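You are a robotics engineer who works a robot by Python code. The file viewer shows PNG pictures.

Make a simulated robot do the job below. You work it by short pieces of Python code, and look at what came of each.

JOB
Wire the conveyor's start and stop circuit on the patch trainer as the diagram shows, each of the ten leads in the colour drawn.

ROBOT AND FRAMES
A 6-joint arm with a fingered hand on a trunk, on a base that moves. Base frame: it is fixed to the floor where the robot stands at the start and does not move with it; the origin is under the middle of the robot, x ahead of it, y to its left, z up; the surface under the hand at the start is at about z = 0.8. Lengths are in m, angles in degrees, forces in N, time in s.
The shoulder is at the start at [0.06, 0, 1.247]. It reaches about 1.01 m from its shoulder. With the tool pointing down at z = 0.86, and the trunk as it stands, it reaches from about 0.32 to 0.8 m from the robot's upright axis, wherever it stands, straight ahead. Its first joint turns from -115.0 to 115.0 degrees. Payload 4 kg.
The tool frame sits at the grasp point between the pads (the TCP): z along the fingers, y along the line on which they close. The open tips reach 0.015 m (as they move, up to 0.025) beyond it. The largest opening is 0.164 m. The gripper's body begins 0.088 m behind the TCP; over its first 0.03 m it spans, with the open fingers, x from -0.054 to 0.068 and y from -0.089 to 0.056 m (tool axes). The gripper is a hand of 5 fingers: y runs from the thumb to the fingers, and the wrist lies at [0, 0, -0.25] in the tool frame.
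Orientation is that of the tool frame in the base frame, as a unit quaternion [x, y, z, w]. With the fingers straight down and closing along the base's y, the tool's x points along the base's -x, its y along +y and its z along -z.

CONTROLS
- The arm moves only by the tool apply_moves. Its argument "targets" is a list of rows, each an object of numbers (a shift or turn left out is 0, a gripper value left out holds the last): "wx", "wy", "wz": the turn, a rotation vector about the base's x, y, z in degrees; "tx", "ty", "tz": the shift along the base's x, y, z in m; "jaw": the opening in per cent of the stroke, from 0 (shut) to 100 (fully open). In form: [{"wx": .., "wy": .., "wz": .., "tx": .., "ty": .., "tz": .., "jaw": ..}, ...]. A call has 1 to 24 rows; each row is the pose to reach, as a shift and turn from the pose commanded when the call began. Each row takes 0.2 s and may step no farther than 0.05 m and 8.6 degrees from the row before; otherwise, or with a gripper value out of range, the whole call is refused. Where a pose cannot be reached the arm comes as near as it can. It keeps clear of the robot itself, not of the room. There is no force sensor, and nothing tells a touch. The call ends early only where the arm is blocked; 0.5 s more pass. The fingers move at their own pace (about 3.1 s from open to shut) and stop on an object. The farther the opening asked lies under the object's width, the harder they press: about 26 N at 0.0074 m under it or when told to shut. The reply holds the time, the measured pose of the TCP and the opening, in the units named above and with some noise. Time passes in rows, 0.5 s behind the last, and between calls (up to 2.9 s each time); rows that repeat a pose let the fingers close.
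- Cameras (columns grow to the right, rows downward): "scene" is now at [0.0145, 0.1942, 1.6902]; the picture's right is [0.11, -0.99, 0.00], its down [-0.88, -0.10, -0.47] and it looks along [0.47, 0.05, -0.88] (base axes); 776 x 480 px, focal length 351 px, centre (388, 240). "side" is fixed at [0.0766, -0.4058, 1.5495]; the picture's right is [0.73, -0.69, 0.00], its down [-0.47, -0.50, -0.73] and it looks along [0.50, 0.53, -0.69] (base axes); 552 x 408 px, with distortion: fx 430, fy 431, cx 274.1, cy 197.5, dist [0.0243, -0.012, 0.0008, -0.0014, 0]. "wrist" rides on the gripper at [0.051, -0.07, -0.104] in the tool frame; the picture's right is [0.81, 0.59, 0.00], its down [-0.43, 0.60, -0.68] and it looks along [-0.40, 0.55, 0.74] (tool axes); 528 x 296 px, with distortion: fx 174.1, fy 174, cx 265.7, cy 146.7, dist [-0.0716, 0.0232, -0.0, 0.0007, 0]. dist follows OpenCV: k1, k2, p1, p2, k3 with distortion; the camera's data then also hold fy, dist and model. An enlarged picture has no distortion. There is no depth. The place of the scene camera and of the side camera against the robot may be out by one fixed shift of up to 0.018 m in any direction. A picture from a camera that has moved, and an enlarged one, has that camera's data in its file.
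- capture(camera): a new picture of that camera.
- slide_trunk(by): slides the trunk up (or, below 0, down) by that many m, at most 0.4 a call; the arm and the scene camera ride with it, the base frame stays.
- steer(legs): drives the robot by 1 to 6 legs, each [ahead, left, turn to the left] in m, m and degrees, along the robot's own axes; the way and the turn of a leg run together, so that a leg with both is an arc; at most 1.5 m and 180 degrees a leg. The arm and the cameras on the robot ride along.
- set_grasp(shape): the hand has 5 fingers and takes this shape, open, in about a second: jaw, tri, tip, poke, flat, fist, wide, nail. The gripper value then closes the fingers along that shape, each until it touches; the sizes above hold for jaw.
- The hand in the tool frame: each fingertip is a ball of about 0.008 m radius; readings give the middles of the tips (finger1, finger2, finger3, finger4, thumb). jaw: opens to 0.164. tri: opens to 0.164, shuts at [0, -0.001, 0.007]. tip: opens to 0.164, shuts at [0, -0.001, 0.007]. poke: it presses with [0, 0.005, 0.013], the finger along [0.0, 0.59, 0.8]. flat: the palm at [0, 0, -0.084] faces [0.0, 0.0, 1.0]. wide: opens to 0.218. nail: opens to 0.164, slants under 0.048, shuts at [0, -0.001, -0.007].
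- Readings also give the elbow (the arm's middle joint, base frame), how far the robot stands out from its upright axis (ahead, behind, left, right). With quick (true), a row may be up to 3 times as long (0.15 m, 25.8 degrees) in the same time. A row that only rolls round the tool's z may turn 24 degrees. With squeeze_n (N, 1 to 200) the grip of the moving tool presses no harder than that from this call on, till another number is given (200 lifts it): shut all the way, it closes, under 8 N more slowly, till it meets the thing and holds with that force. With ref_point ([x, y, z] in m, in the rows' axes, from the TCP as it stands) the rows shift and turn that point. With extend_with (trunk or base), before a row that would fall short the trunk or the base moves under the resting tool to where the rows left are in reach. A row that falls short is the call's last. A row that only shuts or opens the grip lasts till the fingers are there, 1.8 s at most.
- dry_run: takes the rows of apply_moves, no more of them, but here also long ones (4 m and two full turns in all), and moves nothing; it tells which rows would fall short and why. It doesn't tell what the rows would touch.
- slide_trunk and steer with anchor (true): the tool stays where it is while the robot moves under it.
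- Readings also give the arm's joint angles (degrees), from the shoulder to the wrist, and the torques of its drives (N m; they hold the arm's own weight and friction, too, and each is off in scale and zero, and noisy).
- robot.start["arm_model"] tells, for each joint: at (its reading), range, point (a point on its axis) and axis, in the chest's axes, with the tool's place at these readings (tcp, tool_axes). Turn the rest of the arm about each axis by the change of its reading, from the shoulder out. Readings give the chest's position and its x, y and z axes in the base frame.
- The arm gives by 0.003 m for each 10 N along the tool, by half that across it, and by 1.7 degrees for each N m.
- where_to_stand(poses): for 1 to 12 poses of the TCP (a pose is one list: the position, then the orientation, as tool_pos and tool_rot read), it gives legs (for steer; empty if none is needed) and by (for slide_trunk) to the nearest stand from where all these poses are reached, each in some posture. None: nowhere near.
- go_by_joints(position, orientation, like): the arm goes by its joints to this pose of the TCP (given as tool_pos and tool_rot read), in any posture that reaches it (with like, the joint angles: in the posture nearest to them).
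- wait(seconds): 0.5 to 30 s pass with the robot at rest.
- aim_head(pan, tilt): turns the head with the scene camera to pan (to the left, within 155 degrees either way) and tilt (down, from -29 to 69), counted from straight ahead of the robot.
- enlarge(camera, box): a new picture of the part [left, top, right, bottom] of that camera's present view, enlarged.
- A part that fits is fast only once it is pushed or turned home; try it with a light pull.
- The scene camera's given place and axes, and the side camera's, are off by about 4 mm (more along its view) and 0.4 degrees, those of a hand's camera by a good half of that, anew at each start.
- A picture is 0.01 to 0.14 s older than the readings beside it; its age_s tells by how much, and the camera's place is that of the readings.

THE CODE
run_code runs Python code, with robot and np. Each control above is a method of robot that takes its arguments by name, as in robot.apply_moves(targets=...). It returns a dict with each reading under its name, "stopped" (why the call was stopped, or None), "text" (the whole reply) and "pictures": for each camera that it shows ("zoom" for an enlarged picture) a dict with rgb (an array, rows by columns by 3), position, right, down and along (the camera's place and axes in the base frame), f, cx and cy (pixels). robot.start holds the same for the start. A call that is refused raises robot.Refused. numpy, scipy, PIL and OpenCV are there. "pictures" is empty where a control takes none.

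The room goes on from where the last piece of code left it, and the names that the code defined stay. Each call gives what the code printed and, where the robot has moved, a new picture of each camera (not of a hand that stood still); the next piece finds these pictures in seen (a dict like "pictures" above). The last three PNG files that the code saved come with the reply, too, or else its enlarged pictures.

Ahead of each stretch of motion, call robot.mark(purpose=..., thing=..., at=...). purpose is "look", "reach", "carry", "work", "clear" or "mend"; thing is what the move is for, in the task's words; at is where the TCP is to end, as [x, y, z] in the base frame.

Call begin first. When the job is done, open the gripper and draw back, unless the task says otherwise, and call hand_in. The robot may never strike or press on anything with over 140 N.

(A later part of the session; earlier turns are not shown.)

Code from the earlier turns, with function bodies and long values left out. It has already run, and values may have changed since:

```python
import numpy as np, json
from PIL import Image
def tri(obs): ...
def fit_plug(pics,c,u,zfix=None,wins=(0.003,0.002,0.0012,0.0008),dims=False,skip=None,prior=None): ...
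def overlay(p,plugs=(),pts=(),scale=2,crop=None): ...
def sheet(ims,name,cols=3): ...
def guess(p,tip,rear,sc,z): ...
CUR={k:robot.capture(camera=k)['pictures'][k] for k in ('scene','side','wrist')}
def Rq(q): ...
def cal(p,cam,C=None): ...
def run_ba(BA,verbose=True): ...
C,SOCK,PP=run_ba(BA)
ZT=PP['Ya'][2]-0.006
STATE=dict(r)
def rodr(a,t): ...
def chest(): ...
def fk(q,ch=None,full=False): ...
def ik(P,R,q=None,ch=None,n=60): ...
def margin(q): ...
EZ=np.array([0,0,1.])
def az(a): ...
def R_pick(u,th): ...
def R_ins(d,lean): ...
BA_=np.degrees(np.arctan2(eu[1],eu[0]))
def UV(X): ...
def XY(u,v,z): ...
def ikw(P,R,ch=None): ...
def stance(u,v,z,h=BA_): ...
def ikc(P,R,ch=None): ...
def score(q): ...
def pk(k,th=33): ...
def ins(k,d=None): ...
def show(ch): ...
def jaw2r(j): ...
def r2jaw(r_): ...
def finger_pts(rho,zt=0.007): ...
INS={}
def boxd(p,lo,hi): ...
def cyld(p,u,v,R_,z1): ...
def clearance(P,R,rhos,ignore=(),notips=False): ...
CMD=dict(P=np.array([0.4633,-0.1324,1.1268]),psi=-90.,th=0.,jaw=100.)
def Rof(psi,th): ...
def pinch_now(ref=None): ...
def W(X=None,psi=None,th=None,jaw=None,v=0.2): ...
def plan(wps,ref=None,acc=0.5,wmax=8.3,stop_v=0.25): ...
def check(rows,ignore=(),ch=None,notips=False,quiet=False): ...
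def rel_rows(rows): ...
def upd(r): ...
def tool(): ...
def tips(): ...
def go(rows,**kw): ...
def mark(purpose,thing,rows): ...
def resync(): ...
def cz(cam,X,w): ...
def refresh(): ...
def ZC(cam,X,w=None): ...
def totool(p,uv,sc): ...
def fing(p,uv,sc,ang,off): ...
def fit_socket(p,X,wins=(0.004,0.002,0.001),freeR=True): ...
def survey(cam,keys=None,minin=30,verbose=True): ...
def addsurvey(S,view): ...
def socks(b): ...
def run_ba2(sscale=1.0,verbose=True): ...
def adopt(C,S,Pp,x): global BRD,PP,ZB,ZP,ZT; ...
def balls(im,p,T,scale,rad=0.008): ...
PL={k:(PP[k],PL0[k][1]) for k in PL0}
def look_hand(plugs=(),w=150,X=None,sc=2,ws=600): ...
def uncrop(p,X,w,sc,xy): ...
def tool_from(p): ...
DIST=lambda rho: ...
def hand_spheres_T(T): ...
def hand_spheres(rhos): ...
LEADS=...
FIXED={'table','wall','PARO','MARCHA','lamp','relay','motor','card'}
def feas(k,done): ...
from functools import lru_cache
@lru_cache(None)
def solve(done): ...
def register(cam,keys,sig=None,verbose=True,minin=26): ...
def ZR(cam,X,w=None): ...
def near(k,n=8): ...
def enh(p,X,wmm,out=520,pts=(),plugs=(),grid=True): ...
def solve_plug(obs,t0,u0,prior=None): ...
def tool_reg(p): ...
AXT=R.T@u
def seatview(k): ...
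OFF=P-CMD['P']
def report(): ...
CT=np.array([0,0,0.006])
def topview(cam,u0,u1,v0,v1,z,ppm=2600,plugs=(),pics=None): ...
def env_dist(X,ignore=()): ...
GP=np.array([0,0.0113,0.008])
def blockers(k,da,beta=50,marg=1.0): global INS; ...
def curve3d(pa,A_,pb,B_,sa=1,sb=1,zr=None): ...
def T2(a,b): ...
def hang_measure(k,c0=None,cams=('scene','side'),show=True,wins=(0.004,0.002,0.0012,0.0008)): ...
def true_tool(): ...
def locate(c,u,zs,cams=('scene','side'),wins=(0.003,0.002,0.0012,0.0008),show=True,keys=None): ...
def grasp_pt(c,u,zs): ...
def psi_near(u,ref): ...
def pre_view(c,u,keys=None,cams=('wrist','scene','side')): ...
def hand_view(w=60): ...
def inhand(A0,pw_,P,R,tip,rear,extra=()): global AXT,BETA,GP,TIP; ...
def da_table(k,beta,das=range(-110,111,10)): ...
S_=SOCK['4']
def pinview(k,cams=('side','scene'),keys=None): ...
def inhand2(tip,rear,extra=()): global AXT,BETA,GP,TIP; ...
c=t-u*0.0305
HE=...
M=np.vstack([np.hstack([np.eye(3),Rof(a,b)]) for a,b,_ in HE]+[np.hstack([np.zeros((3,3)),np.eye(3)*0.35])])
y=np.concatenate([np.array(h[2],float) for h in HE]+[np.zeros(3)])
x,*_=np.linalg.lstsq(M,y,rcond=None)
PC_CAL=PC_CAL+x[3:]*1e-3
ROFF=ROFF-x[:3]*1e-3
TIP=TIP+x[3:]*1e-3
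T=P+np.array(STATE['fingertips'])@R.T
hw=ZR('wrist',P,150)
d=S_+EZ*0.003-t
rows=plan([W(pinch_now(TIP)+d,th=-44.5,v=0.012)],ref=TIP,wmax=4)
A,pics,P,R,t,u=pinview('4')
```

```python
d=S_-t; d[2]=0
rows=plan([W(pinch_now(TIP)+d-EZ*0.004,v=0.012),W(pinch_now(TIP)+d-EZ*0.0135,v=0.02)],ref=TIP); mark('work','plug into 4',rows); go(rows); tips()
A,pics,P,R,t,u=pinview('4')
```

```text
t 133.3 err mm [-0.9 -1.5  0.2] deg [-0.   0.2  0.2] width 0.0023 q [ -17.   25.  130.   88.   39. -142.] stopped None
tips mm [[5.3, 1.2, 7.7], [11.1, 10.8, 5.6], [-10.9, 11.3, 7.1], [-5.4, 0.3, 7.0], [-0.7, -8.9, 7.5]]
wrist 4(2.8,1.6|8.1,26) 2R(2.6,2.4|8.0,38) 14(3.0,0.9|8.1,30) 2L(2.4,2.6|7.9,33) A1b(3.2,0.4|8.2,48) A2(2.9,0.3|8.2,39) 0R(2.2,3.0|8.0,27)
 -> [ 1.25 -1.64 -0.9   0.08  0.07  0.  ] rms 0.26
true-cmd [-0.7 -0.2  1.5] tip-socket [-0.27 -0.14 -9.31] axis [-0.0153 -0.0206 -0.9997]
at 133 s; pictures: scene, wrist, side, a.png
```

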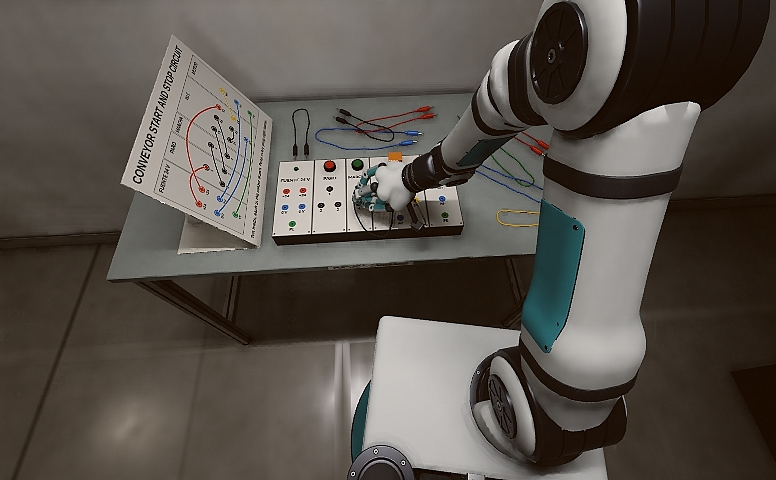

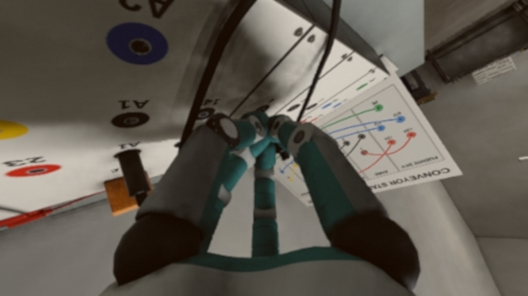

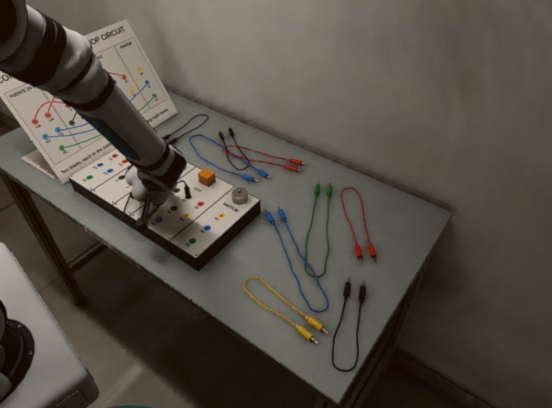

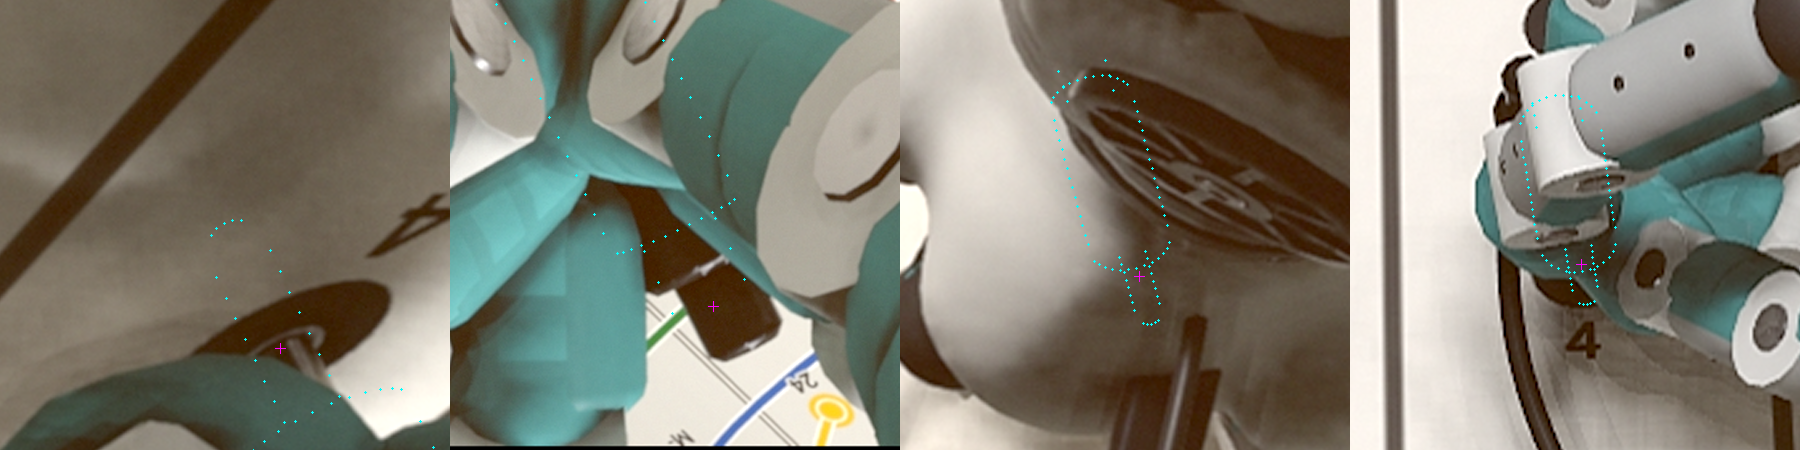

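```python
Xr=S_+EZ*0.047
B=[enh(pics[1],Xr,44,pts=[Xr]),enh(pics[3],Xr,44,pts=[Xr]),enh(pics[0],S_,24,pts=[S_])]; sheet([b[0] for b in B],'a.png')
```

```text
at 133 s; pictures: a.png
```

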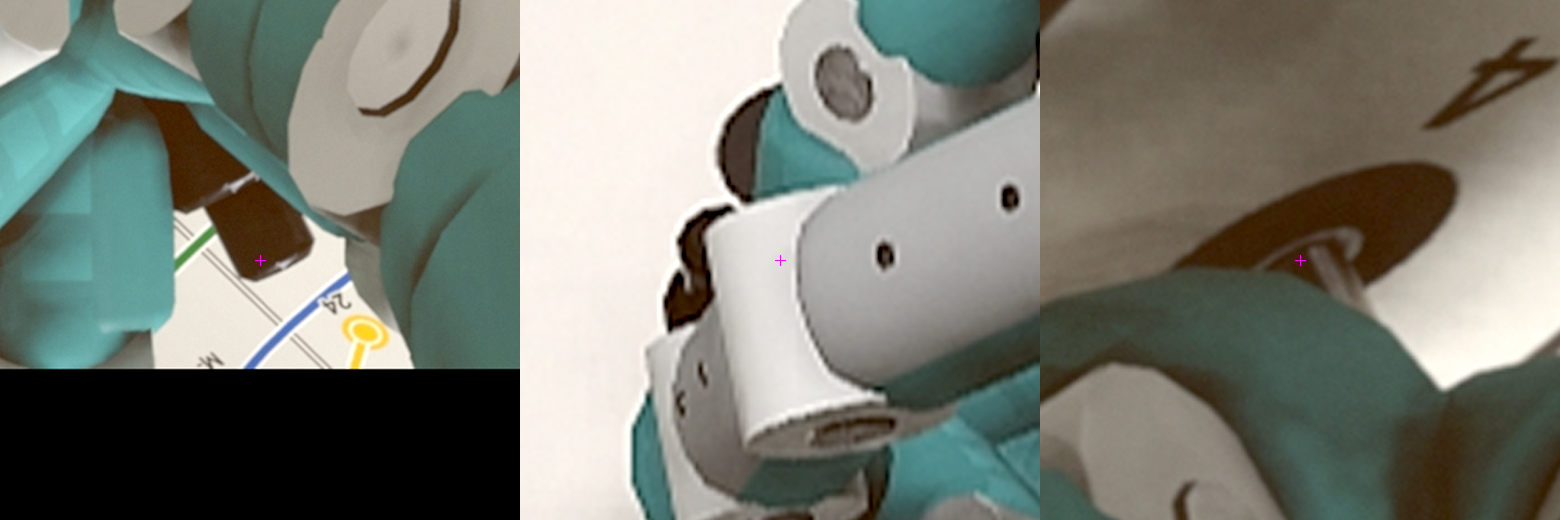

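```python
Xe,e=tri([(pics[1],B[0][1]((281,262))),(pics[3],B[1][1]((199,243)))]); dd=az(CMD['psi']); xx=Rof(CMD['psi'],0)[:,0]
print('rear rel socket: along d',(Xe-S_)@dd*1e3,'x',(Xe-S_)@xx*1e3,'z',(Xe-S_)[2]*1e3,e)
T=P+np.array(STATE['fingertips'])@R.T; print([np.round([(q-S_)@dd*1e3,(q-S_)@xx*1e3,(q-S_)[2]*1e3],1) for q in T])
```

```text
rear rel socket: along d -5.298040427644277 x -0.04576364441809826 z 47.626120101404766 [np.float64(0.00022167221963848482), np.float64(0.0002216722196385669)]
[array([10.3,  4.9, 23.6]), array([ 4.9, 10.7, 31.8]), array([  3.5, -11.3,  31. ]), array([11.4, -5.8, 23.4]), array([17.6, -1.1, 16.6])]
at 133 s; pictures: none, as the robot has not moved
```

```python
def stand_up(k,hg=0.031):
    S_=SOCK[k]; T=np.array(STATE['fingertips']); MID=(T[1]+T[2])/2; MID[0]=0; g0=pinch_now(MID); dd=az(CMD['psi']); sv=dict(CMD)
    # one path, all given for the point between the two tips
    fin=S_+EZ*hg+Rof(CMD['psi'],0)@(MID-CT)
    m1=g0-EZ*0.0015; m2=g0-EZ*0.002; m3=(g0+fin)/2; m3[2]=fin[2]+0.001
    return plan([W(m1,th=-34,v=0.02),W(m2,th=-23,jaw=0,v=0.02),W(m2*0.75+fin*0.25+EZ*0.001,th=-11,jaw=21,v=0.03),W(fin,th=0,jaw=20,v=0.025)],ref=MID,wmax=6)
rows=stand_up('4'); check(rows); go(rows,squeeze_n=200); tips()
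A,hw,hd,hs=seatview('4'); P,R=true_tool(); print('true-cmd',(P-CMD['P'])*1e3,'socket in tool',R.T@(S_-P)*1e3)
```

```text
10 rows; joints [ -37.   22.  108.    0.   28. -133.] [-20.  28. 128.  81.  44. -43.] jump 17 OK | nearest [(6.6, 'board', 'f5tip', 0), (31.6, 'plug A1t', 'f4', 0), (51.6, 'table', 'f5tip', 0)]
t 135.9 err mm [0.5 0.1 0.1] deg [ 0.1 -0.1 -0.1] width 0.0363 q [-37.  27. 108.   0.  44. -43.] stopped None
tips mm [[23.8, -8.1, 6.2], [16.7, 25.6, 5.9], [-16.0, 22.4, 6.8], [-23.6, -6.9, 6.5], [-0.1, -24.3, 5.9]]
tips over socket [[-25.3, 1.1, 31.3], [-6.8, 30.2, 31.7], [22.7, 15.7, 30.7], [19.5, -14.4, 31.0], [-8.6, -22.5, 31.5]]
true-cmd [-0.2042  0.2971  0.5046] socket in tool [-0.2975 -0.3516 37.5035]
at 136 s; pictures: scene, wrist, side, a.png
```

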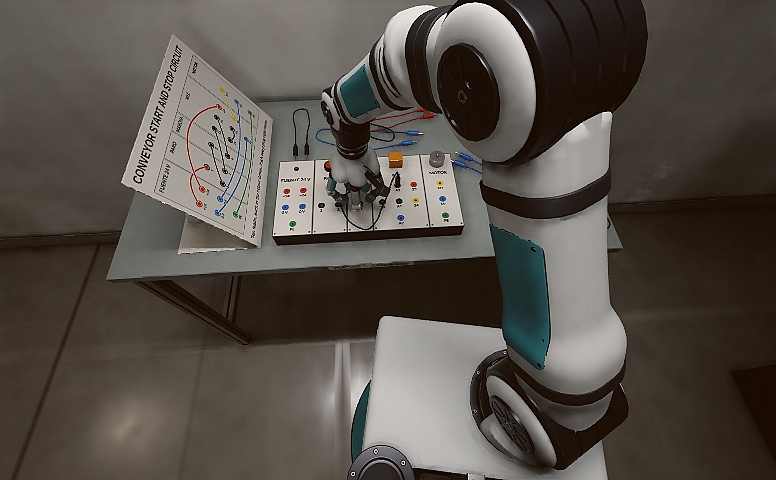

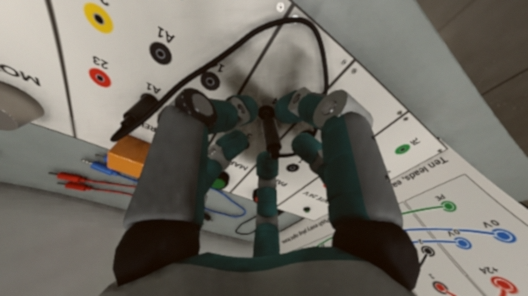

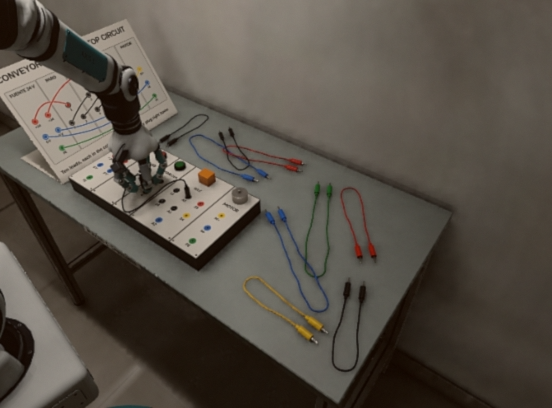

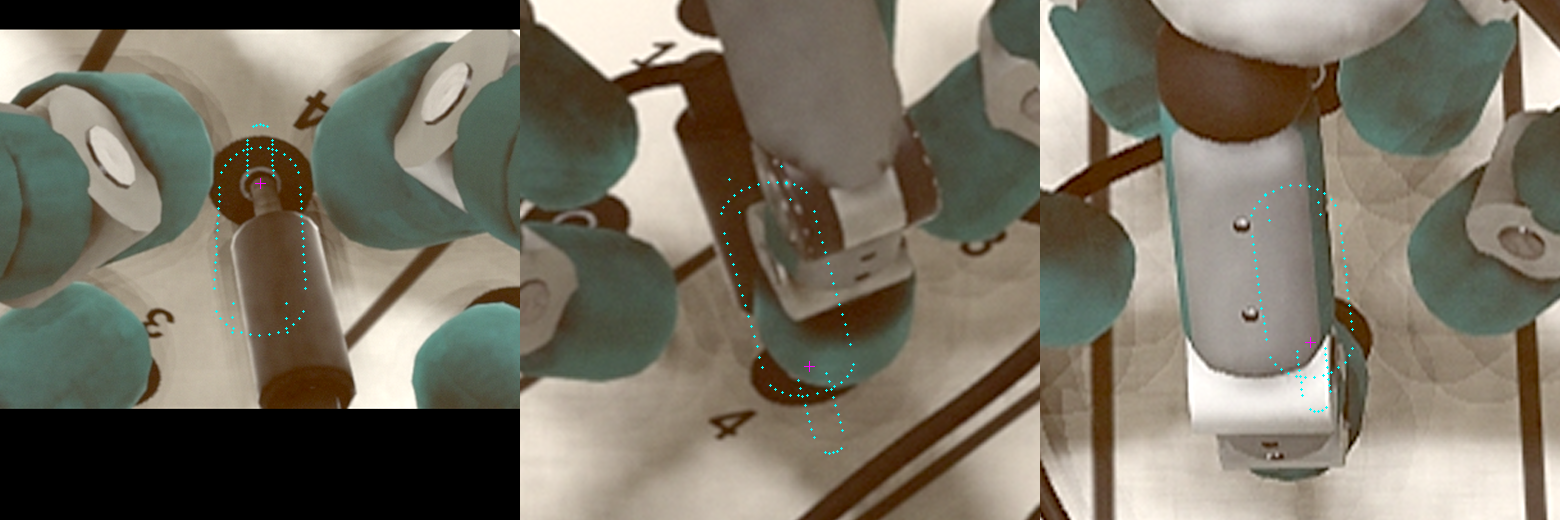

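```python
def push_home(k,hg=0.031,h1=0.011,h2=0.006):
    S_=SOCK[k]
    rows=[dict(CMD,jaw=0.,P=CMD['P']-EZ*dz) for dz in (0,0.0007,0.0015,0.0025,0.003,0.003)]
    sv=dict(CMD); CMD.update(rows[-1]); rows+=plan([W(S_+EZ*h1,v=0.022)],ref=CT); CMD.update(sv)
    go(rows); T=tips(); z1=tool()[0][2]-CMD['P'][2]-ROFF[2]; return z1
push_home('4',h1=0.007)
A,hw,hd,hs=seatview('4'); P,R=true_tool(); print('true-cmd',(P-CMD['P'])*1e3,'socket in tool',R.T@(S_-P)*1e3)
```

```text
t 139.4 err mm [ 1.2 -1.9  9.9] deg [ 0.1 -0.4  0. ] width 0.0063 q [-37.  29. 108.  -0.  43. -43.] stopped None
tips mm [[10.2, -2.5, 6.6], [8.5, 9.9, 5.2], [-7.3, 10.1, 5.9], [-8.4, -2.9, 7.3], [0.2, -7.7, 6.5]]
tips over socket [[-10.5, 0.0, 17.0], [-4.6, 11.0, 18.4], [10.3, 5.7, 17.7], [6.8, -6.9, 16.3], [-2.9, -8.4, 17.1]]
true-cmd [ 0.1265 -1.2226 10.5885] socket in tool [ 0.395   1.1177 23.5908]
at 139 s; pictures: scene, wrist, side, a.png
```

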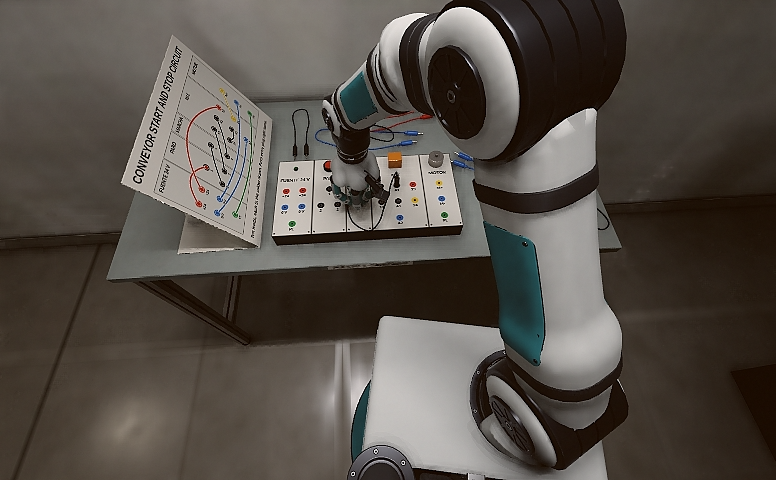

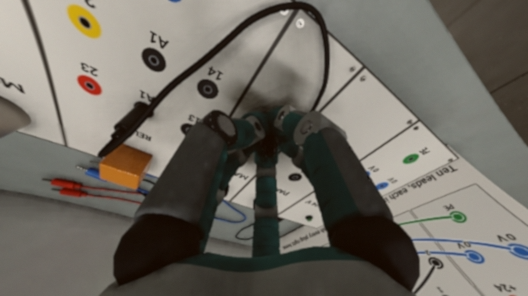

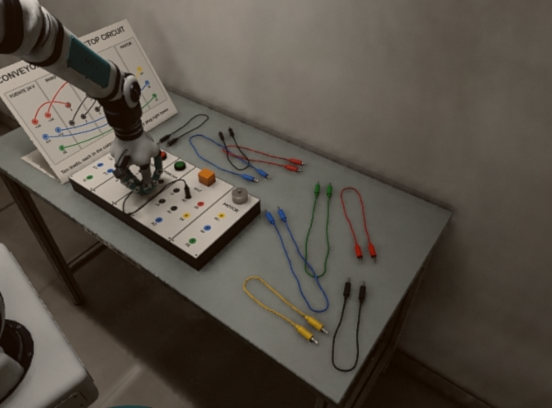

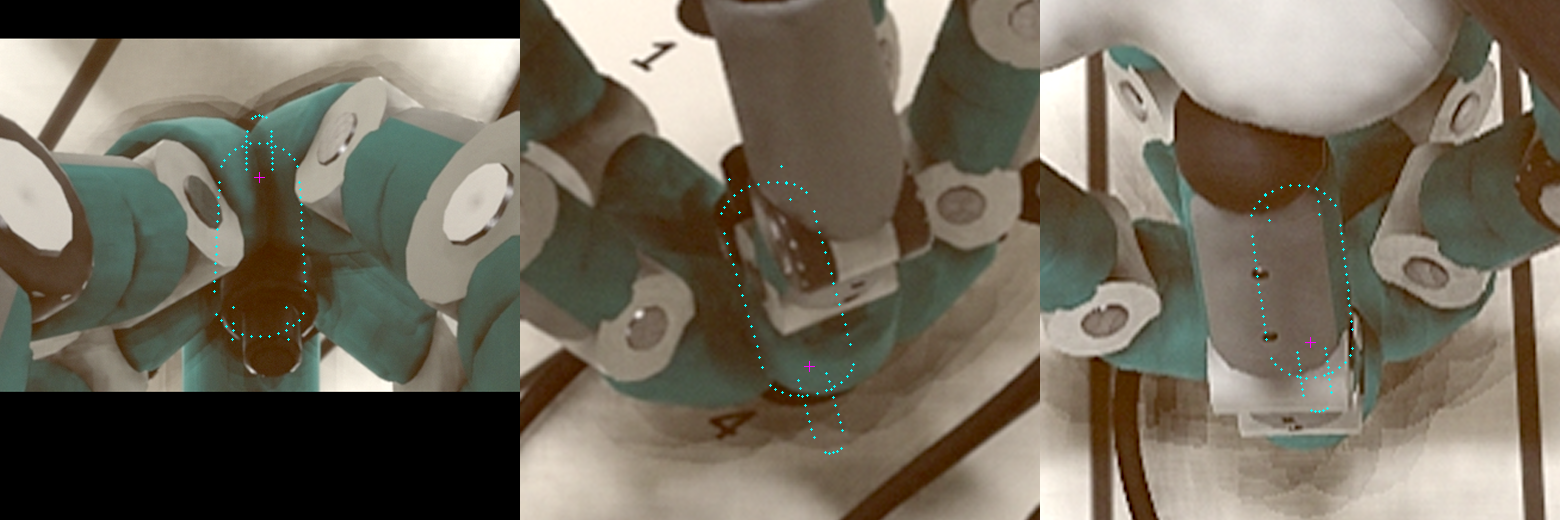

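```python
z0=P[2]
rows=plan([W(S_+EZ*0.003,v=0.02)],ref=CT); go(rows); tips()
A,hw,hd,hs=seatview('4'); P,R=true_tool(); print('true-cmd',(P-CMD['P'])*1e3,'advanced',(z0-P[2])*1e3)
```

```text
t 139.9 err mm [ 1.2 -1.9 13.6] deg [ 0.1 -0.4 -0.1] width 0.0063 q [-37.  29. 108.  -0.  43. -43.] stopped None
tips mm [[10.2, -2.5, 6.6], [8.5, 9.9, 5.2], [-7.3, 10.1, 5.9], [-8.4, -2.9, 7.3], [0.2, -7.7, 6.5]]
tips over socket [[-10.5, 0.0, 16.7], [-4.6, 11.1, 18.2], [10.3, 5.7, 17.5], [6.8, -6.8, 16.1], [-3.0, -8.3, 16.8]]
true-cmd [ 0.1033 -1.1984 14.3575] advanced 0.23101375023049098
at 140 s; pictures: scene, wrist, side, a.png
```

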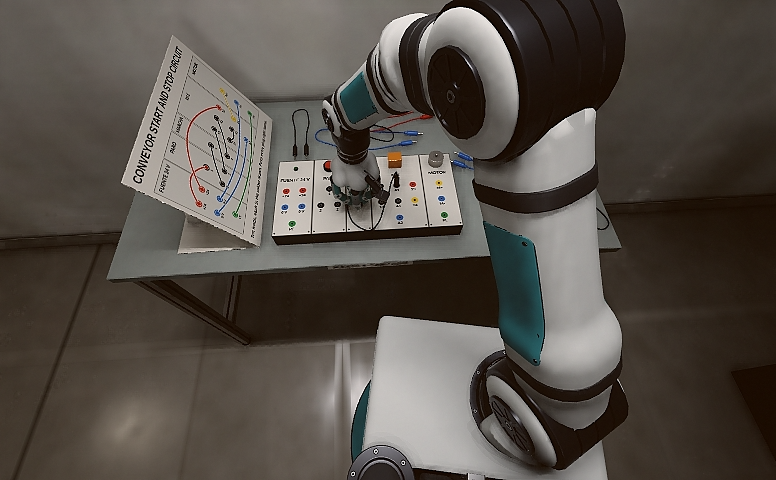

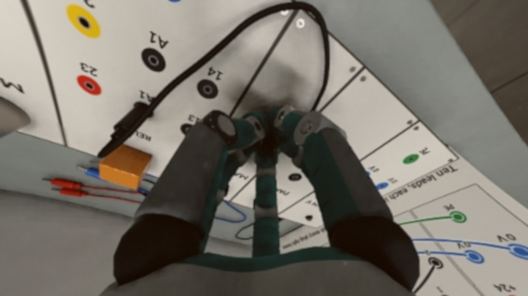

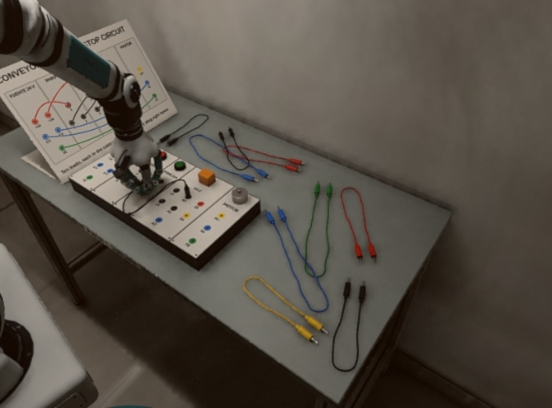

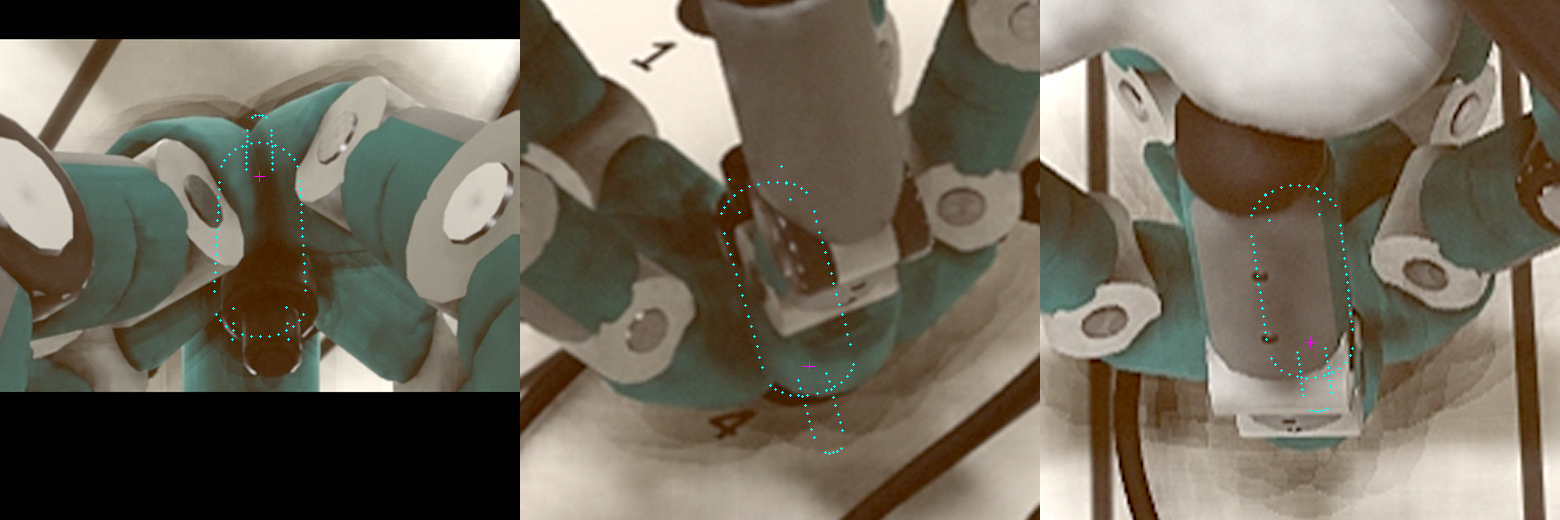

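```python
INS['4']=1
HT=np.array([[5.5,0.5,7.5],[11,11,6.3],[-11,11,6.3],[-5.5,0.5,7.5],[0,-9,7.5]])*1e-3; MID0=np.array([0,0.011,0.0063])
def insertion_poses(k,da,beta=45):
    S_=SOCK[k]; psi=BA_+180+da; dd=az(psi); out=[]
    for lean,off,h,rh in ((beta,0.004,0.032,HT),(34,0.004,0.0305,HT),(23,0.004,0.030,HT),(11,0.0,0.031,[0.023]*5),(0,-0.011,0.031,[0.0245]*5),(0,-0.011,0.018,[0.012]*5),(0,-0.011,0.021,[0.02]*5),(0,-0.011,0.034,[0.026]*5)):
        R_=Rof(psi,-lean); out.append((S_+dd*off+EZ*h-R_@MID0,R_,rh))
    return out
def clear_map(k,da,beta=45):
    global INS
    keep=INS; INS={j:1 for j in SOCK if j!=k}; bl={}
    for P_,R_,rh in insertion_poses(k,da,beta):
        for d,n,_ in clearance(P_,R_,rh,ignore=('board','table','wall')):
            n=n.replace('plug ',''); bl[n]=min(d,bl.get(n,99))
    INS=keep; return bl
DAS=list(range(-110,111,5)); CM={k:{da:clear_map(k,da) for da in DAS} for k in SOCK if k not in INS}
@lru_cache(None)
def bestda(k,done):
    return max((min(v for n,v in CM[k][da].items() if n in FIXED or n in done),-abs(da),da) for da in DAS)
@lru_cache(None)
def solve2(done):
    left=[l for l,(a,b) in LEADS.items() if a not in done]
    if not left: return 0,[]
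    best=(1e9,[])
    for l in left:
        for a,b in (LEADS[l],LEADS[l][::-1]):
            ca,_,da=bestda(a,done); cb,_,db=bestda(b,done|{a}); cost=sum(np.exp(-x/2.5) for x in (ca,cb)); m,seq=solve2(done|{a,b})
            if cost+m<best[0]: best=(cost+m,[(a,da,float(ca)),(b,db,float(cb))]+seq)
    return best
print(solve2(frozenset(INS)))
def evalorder(seq):
    done=frozenset(INS); s=''
    for k in seq:
        c,_,da=bestda(k,done); good=[d for d in DAS if min(v for n,v in CM[k][d].items() if n in FIXED or n in done)>min(2,c-1.5)]
        s+='%s:%.1f%s  '%(k,c,[ (g[0],g[-1]) for g in np.split(good,np.where(np.diff(good)>5)[0]+1)].__repr__().replace('np.int64','').replace('((','(').replace('))',')').replace('), (',',').replace(' ','')); done=done|{k}
    print(s)
evalorder(['3','2L','13','2R','1','24L','23','24R','A1b','14','M+','24','M-','0R','0L','A2','PER','PEL'])
evalorder(['1','24L','23','24R','3','2L','13','2R','A1b','14','M+','24','M-','0R','0L','A2','PER','PEL'])
evalorder(['M+','24','A1b','14','3','2L','13','2R','1','24L','23','24R','M-','0R','0L','A2','PER','PEL'])
```

```text
(np.float64(0.6413547538835136), [('2R', -90, 16.4), ('13', -25, 4.5), ('1', -85, 17.3), ('24L', 35, 35.4), ('24R', 20, 7.8), ('23', 90, 8.7), ('14', 5, 11.7), ('A1b', 15, 6.8), ('2L', -20, 7.8), ('3', -110, 6.3), ('24', 15, 6.8), ('M+', 75, 18.4), ('0R', -10, 8.8), ('M-', 0, 14.0), ('0L', -15, 6.9), ('A2', 0, 11.0), ('PEL', 35, 9.8), ('PER', 0, 14.0)])
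3:13.1[(-110,-85,105,110)]  2L:41.3[(-110,75,105,105)]  13:4.5[(-30,-25,-5,-5)]  2R:3.3[(5,25)]  1:4.8[(-110,-90)]  24L:31.0[(-15,50,75,80,100,110)]  23:8.7[(5,30,80,100)]  24R:3.5[(20,25)]  A1b:11.0[(-60,-45,-25,25,45,90)]  14:5.6[(-25,-5)]  M+:18.4[(-110,-110,-40,110)]  24:6.8[(5,25,80,95)]  M-:14.0[(-25,25,45,95)]  0R:8.8[(-25,0)]  0L:6.9[(-20,-5)]  A2:11.0[(-80,-45,-25,25,45,90)]  PER:14.0[(-80,-45,-25,25,45,95)]  PEL:9.8[(-40,90)]  
1:26.2[(-110,40,70,100)]  24L:35.4[(-15,80,100,110)]  23:8.7[(5,30,80,100)]  24R:7.8[(5,30)]  3:6.5[(-110,-110,105,110)]  2L:16.5[(-85,75)]  13:4.5[(-30,-25,-5,-5)]  2R:3.3[(5,25)]  A1b:11.0[(-60,-45,-25,25,45,90)]  14:5.6[(-25,-5)]  M+:18.4[(-110,-110,-40,110)]  24:6.8[(5,25,80,95)]  M-:14.0[(-25,25,45,95)]  0R:8.8[(-25,0)]  0L:6.9[(-20,-5)]  A2:11.0[(-80,-45,-25,25,45,90)]  PER:14.0[(-80,-45,-25,25,45,95)]  PEL:9.8[(-40,90)]  
M+:19.7[(-110,-100,-80,110)]  24:25.1[(-90,110)]  A1b:6.9[(-25,-5)]  14:5.6[(-30,-5)]  3:13.1[(-110,-85,105,110)]  2L:41.3[(-110,75)]  13:-0.6[(-110,-110,-70,-70,-20,-20)]  2R:3.3[(5,25)]  1:4.8[(-110,-90)]  24L:31.0[(-15,50,75,80,100,110)]  23:-0.4[(20,20,70,75,105,110)]  24R:3.5[(20,25)]  M-:14.0[(-25,25,45,95)]  0R:8.8[(-25,0)]  0L:6.9[(-20,-5)]  A2:11.0[(-80,-45,-25,25,45,90)]  PER:14.0[(-80,-45,-25,25,45,95)]  PEL:9.8[(-40,90)]
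at 140 s; pictures: none, as the robot has not moved
```

```python
import inspect, time
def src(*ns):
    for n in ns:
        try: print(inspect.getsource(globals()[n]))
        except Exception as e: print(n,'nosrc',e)
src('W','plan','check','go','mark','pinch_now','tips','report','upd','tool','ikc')
```

```text
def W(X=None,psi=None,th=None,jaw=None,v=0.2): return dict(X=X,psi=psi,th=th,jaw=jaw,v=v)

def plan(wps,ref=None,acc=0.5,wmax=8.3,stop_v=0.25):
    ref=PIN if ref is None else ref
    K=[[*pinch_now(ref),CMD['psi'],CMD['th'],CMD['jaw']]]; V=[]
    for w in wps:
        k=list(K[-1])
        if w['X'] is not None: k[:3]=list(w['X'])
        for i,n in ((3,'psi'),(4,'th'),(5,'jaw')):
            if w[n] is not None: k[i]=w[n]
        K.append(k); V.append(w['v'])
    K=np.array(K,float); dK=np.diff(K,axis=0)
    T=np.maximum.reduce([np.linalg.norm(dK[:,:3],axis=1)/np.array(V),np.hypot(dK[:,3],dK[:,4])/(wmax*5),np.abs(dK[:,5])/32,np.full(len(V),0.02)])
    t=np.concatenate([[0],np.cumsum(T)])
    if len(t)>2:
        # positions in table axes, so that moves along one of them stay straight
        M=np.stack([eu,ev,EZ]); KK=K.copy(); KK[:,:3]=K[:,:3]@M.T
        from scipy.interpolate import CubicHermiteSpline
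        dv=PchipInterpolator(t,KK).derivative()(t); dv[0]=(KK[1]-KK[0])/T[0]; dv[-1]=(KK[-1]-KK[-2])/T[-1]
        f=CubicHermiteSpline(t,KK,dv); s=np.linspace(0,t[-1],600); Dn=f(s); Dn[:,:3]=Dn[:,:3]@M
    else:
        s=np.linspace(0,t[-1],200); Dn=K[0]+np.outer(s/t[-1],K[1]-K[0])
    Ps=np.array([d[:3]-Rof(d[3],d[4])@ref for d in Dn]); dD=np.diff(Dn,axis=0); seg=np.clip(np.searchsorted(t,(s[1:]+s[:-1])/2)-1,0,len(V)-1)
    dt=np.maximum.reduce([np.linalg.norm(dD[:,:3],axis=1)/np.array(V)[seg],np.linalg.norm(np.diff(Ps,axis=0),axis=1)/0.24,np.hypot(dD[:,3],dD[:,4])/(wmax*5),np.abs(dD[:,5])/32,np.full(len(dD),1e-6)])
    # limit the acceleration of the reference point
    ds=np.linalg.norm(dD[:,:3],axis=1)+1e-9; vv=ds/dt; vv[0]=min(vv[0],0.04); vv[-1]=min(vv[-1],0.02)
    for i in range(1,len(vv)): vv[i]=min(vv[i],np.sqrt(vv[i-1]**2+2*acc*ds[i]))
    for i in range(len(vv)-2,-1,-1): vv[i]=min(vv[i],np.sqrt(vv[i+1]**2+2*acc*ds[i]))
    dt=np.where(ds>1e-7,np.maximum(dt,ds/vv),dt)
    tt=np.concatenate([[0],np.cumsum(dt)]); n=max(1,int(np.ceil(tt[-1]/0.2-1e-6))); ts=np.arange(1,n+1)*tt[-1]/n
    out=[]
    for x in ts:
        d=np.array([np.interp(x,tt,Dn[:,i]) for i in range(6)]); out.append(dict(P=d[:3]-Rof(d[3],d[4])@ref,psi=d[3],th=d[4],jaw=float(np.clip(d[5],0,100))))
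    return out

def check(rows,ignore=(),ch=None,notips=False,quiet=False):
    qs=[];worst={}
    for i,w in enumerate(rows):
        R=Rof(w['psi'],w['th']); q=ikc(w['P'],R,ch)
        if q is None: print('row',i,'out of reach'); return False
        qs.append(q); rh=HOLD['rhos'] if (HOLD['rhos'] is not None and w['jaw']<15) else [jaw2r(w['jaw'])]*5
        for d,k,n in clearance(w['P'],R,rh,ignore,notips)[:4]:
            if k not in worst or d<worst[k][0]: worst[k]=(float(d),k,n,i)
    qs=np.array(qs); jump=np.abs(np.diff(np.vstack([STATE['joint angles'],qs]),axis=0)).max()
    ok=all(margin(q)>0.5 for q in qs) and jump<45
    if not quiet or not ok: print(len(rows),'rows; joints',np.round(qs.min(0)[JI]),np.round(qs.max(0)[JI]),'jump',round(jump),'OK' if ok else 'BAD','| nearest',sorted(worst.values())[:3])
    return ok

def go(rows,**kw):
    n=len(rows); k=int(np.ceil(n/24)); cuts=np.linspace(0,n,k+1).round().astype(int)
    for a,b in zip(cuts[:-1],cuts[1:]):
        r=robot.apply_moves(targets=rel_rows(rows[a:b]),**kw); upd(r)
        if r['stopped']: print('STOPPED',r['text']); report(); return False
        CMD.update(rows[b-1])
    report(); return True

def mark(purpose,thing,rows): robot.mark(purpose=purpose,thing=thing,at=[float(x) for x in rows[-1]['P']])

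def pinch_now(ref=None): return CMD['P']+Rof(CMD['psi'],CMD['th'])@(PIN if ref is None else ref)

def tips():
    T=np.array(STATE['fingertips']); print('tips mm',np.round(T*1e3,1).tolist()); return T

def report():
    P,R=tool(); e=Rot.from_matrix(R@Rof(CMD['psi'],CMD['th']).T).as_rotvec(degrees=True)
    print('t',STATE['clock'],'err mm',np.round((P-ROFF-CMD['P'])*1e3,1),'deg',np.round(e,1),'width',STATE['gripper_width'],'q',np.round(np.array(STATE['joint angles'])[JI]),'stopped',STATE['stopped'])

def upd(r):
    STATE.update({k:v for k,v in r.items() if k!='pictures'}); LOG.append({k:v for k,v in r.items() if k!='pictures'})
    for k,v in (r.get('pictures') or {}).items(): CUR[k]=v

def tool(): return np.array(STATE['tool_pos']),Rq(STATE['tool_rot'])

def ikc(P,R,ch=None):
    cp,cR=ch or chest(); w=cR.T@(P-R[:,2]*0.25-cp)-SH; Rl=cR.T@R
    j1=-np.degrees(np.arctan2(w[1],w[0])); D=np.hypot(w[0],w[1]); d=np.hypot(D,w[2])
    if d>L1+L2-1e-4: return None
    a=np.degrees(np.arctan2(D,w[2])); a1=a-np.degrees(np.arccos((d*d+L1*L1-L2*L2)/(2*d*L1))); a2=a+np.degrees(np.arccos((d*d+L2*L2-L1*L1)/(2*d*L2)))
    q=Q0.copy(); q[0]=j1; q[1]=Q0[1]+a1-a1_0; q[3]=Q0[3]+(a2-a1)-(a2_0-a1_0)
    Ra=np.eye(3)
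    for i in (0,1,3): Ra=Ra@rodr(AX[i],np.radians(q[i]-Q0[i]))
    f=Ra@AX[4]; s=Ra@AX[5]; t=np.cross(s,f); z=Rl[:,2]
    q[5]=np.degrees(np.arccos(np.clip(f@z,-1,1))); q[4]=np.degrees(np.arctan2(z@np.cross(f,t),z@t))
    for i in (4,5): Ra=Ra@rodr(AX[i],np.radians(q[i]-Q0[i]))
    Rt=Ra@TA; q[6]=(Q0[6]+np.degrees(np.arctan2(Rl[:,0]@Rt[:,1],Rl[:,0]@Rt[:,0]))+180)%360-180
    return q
at 140 s; pictures: none, as the robot has not moved
```

```python
refresh()
ims=[Image.fromarray(np.asarray(CUR[k]['rgb']).astype(np.uint8)) for k in ('scene','side')]
ims=[i.resize((int(i.width*1.8),int(i.height*1.8)),Image.BICUBIC) for i in ims]
ims[0].save('a.png'); ims[1].save('b.png')
topview('side',0.29,0.86,-0.35,0.56,ZT+0.003,ppm=1500).save('c.png')
for k,(c,u) in PL.items(): print(k,np.round(UV(c),3),round(np.degrees(np.arctan2(u[1],u[0]))-BA_))
print(LEADS)
print({k:np.round(UV(v)[:2],3).tolist() for k,v in SOCK.items()})
print(STATE.keys())
```

```text
K4a [0.64  0.463 0.803] -177
K4b [0.641 0.432 0.803] -177
K3a [0.781 0.326 0.803] 53
K3b [0.748 0.335 0.803] 52
R2a [0.778 0.088 0.803] -83
R2b [0.747 0.079 0.803] -85
B2a [0.684 0.134 0.803] -99
B2b [0.648 0.153 0.803] -81
Ga [ 0.717 -0.018  0.803] 26
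Gb [ 0.731 -0.046  0.803] 27
R1a [ 0.596 -0.202  0.803] -141
R1b [ 0.616 -0.226  0.803] -141
B1a [0.588 0.002 0.803] 55
B1b [0.564 0.02  0.803] 58
K2a [ 0.494 -0.23   0.803] 22
K2b [ 0.505 -0.259  0.803] 22
K1a [ 0.437 -0.031  0.803] 46
K1b [ 0.414 -0.012  0.803] 40
Ya [ 0.389 -0.22   0.803] -95
Yb [ 0.361 -0.214  0.803] -96
{'R_a': ('24L', '1'), 'R_b': ('24R', '23'), 'K_a': ('2L', '3'), 'K_b': ('2R', '13'), 'K_c': ('4', 'A1t'), 'K_d': ('14', 'A1b'), 'Y': ('24', 'M+'), 'B_a': ('0R', 'M-'), 'B_b': ('0L', 'A2'), 'G': ('PEL', 'PER')}
{'24L': [0.474, 0.466], '24R': [0.474, 0.426], '1': [0.474, 0.361], '3': [0.474, 0.291], '13': [0.474, 0.236], 'A1t': [0.474, 0.196], '23': [0.474, 0.156], 'M+': [0.474, 0.091], '0L': [0.427, 0.466], '0R': [0.427, 0.426], '2L': [0.427, 0.381], '2R': [0.427, 0.341], '4': [0.427, 0.291], '14': [0.427, 0.236], 'A1b': [0.427, 0.196], '24': [0.427, 0.156], 'M-': [0.427, 0.091], 'PEL': [0.38, 0.446], 'A2': [0.38, 0.196], 'PER': [0.38, 0.091]}
dict_keys(['stopped', 'text', 'clock', 'tool_pos', 'tool_rot', 'gripper_width', 'shape', 'fingertips', 'joint angles', 'joint torques', 'elbow', 'trunk travel left (down, up)', 'robot x, y, heading', 'stands out', 'chest position', 'chest axes', 'head pan, tilt', 'pictures', "joints allow a turn about the tool's z of"])
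at 140 s; pictures: a.png, b.png, c.png
```

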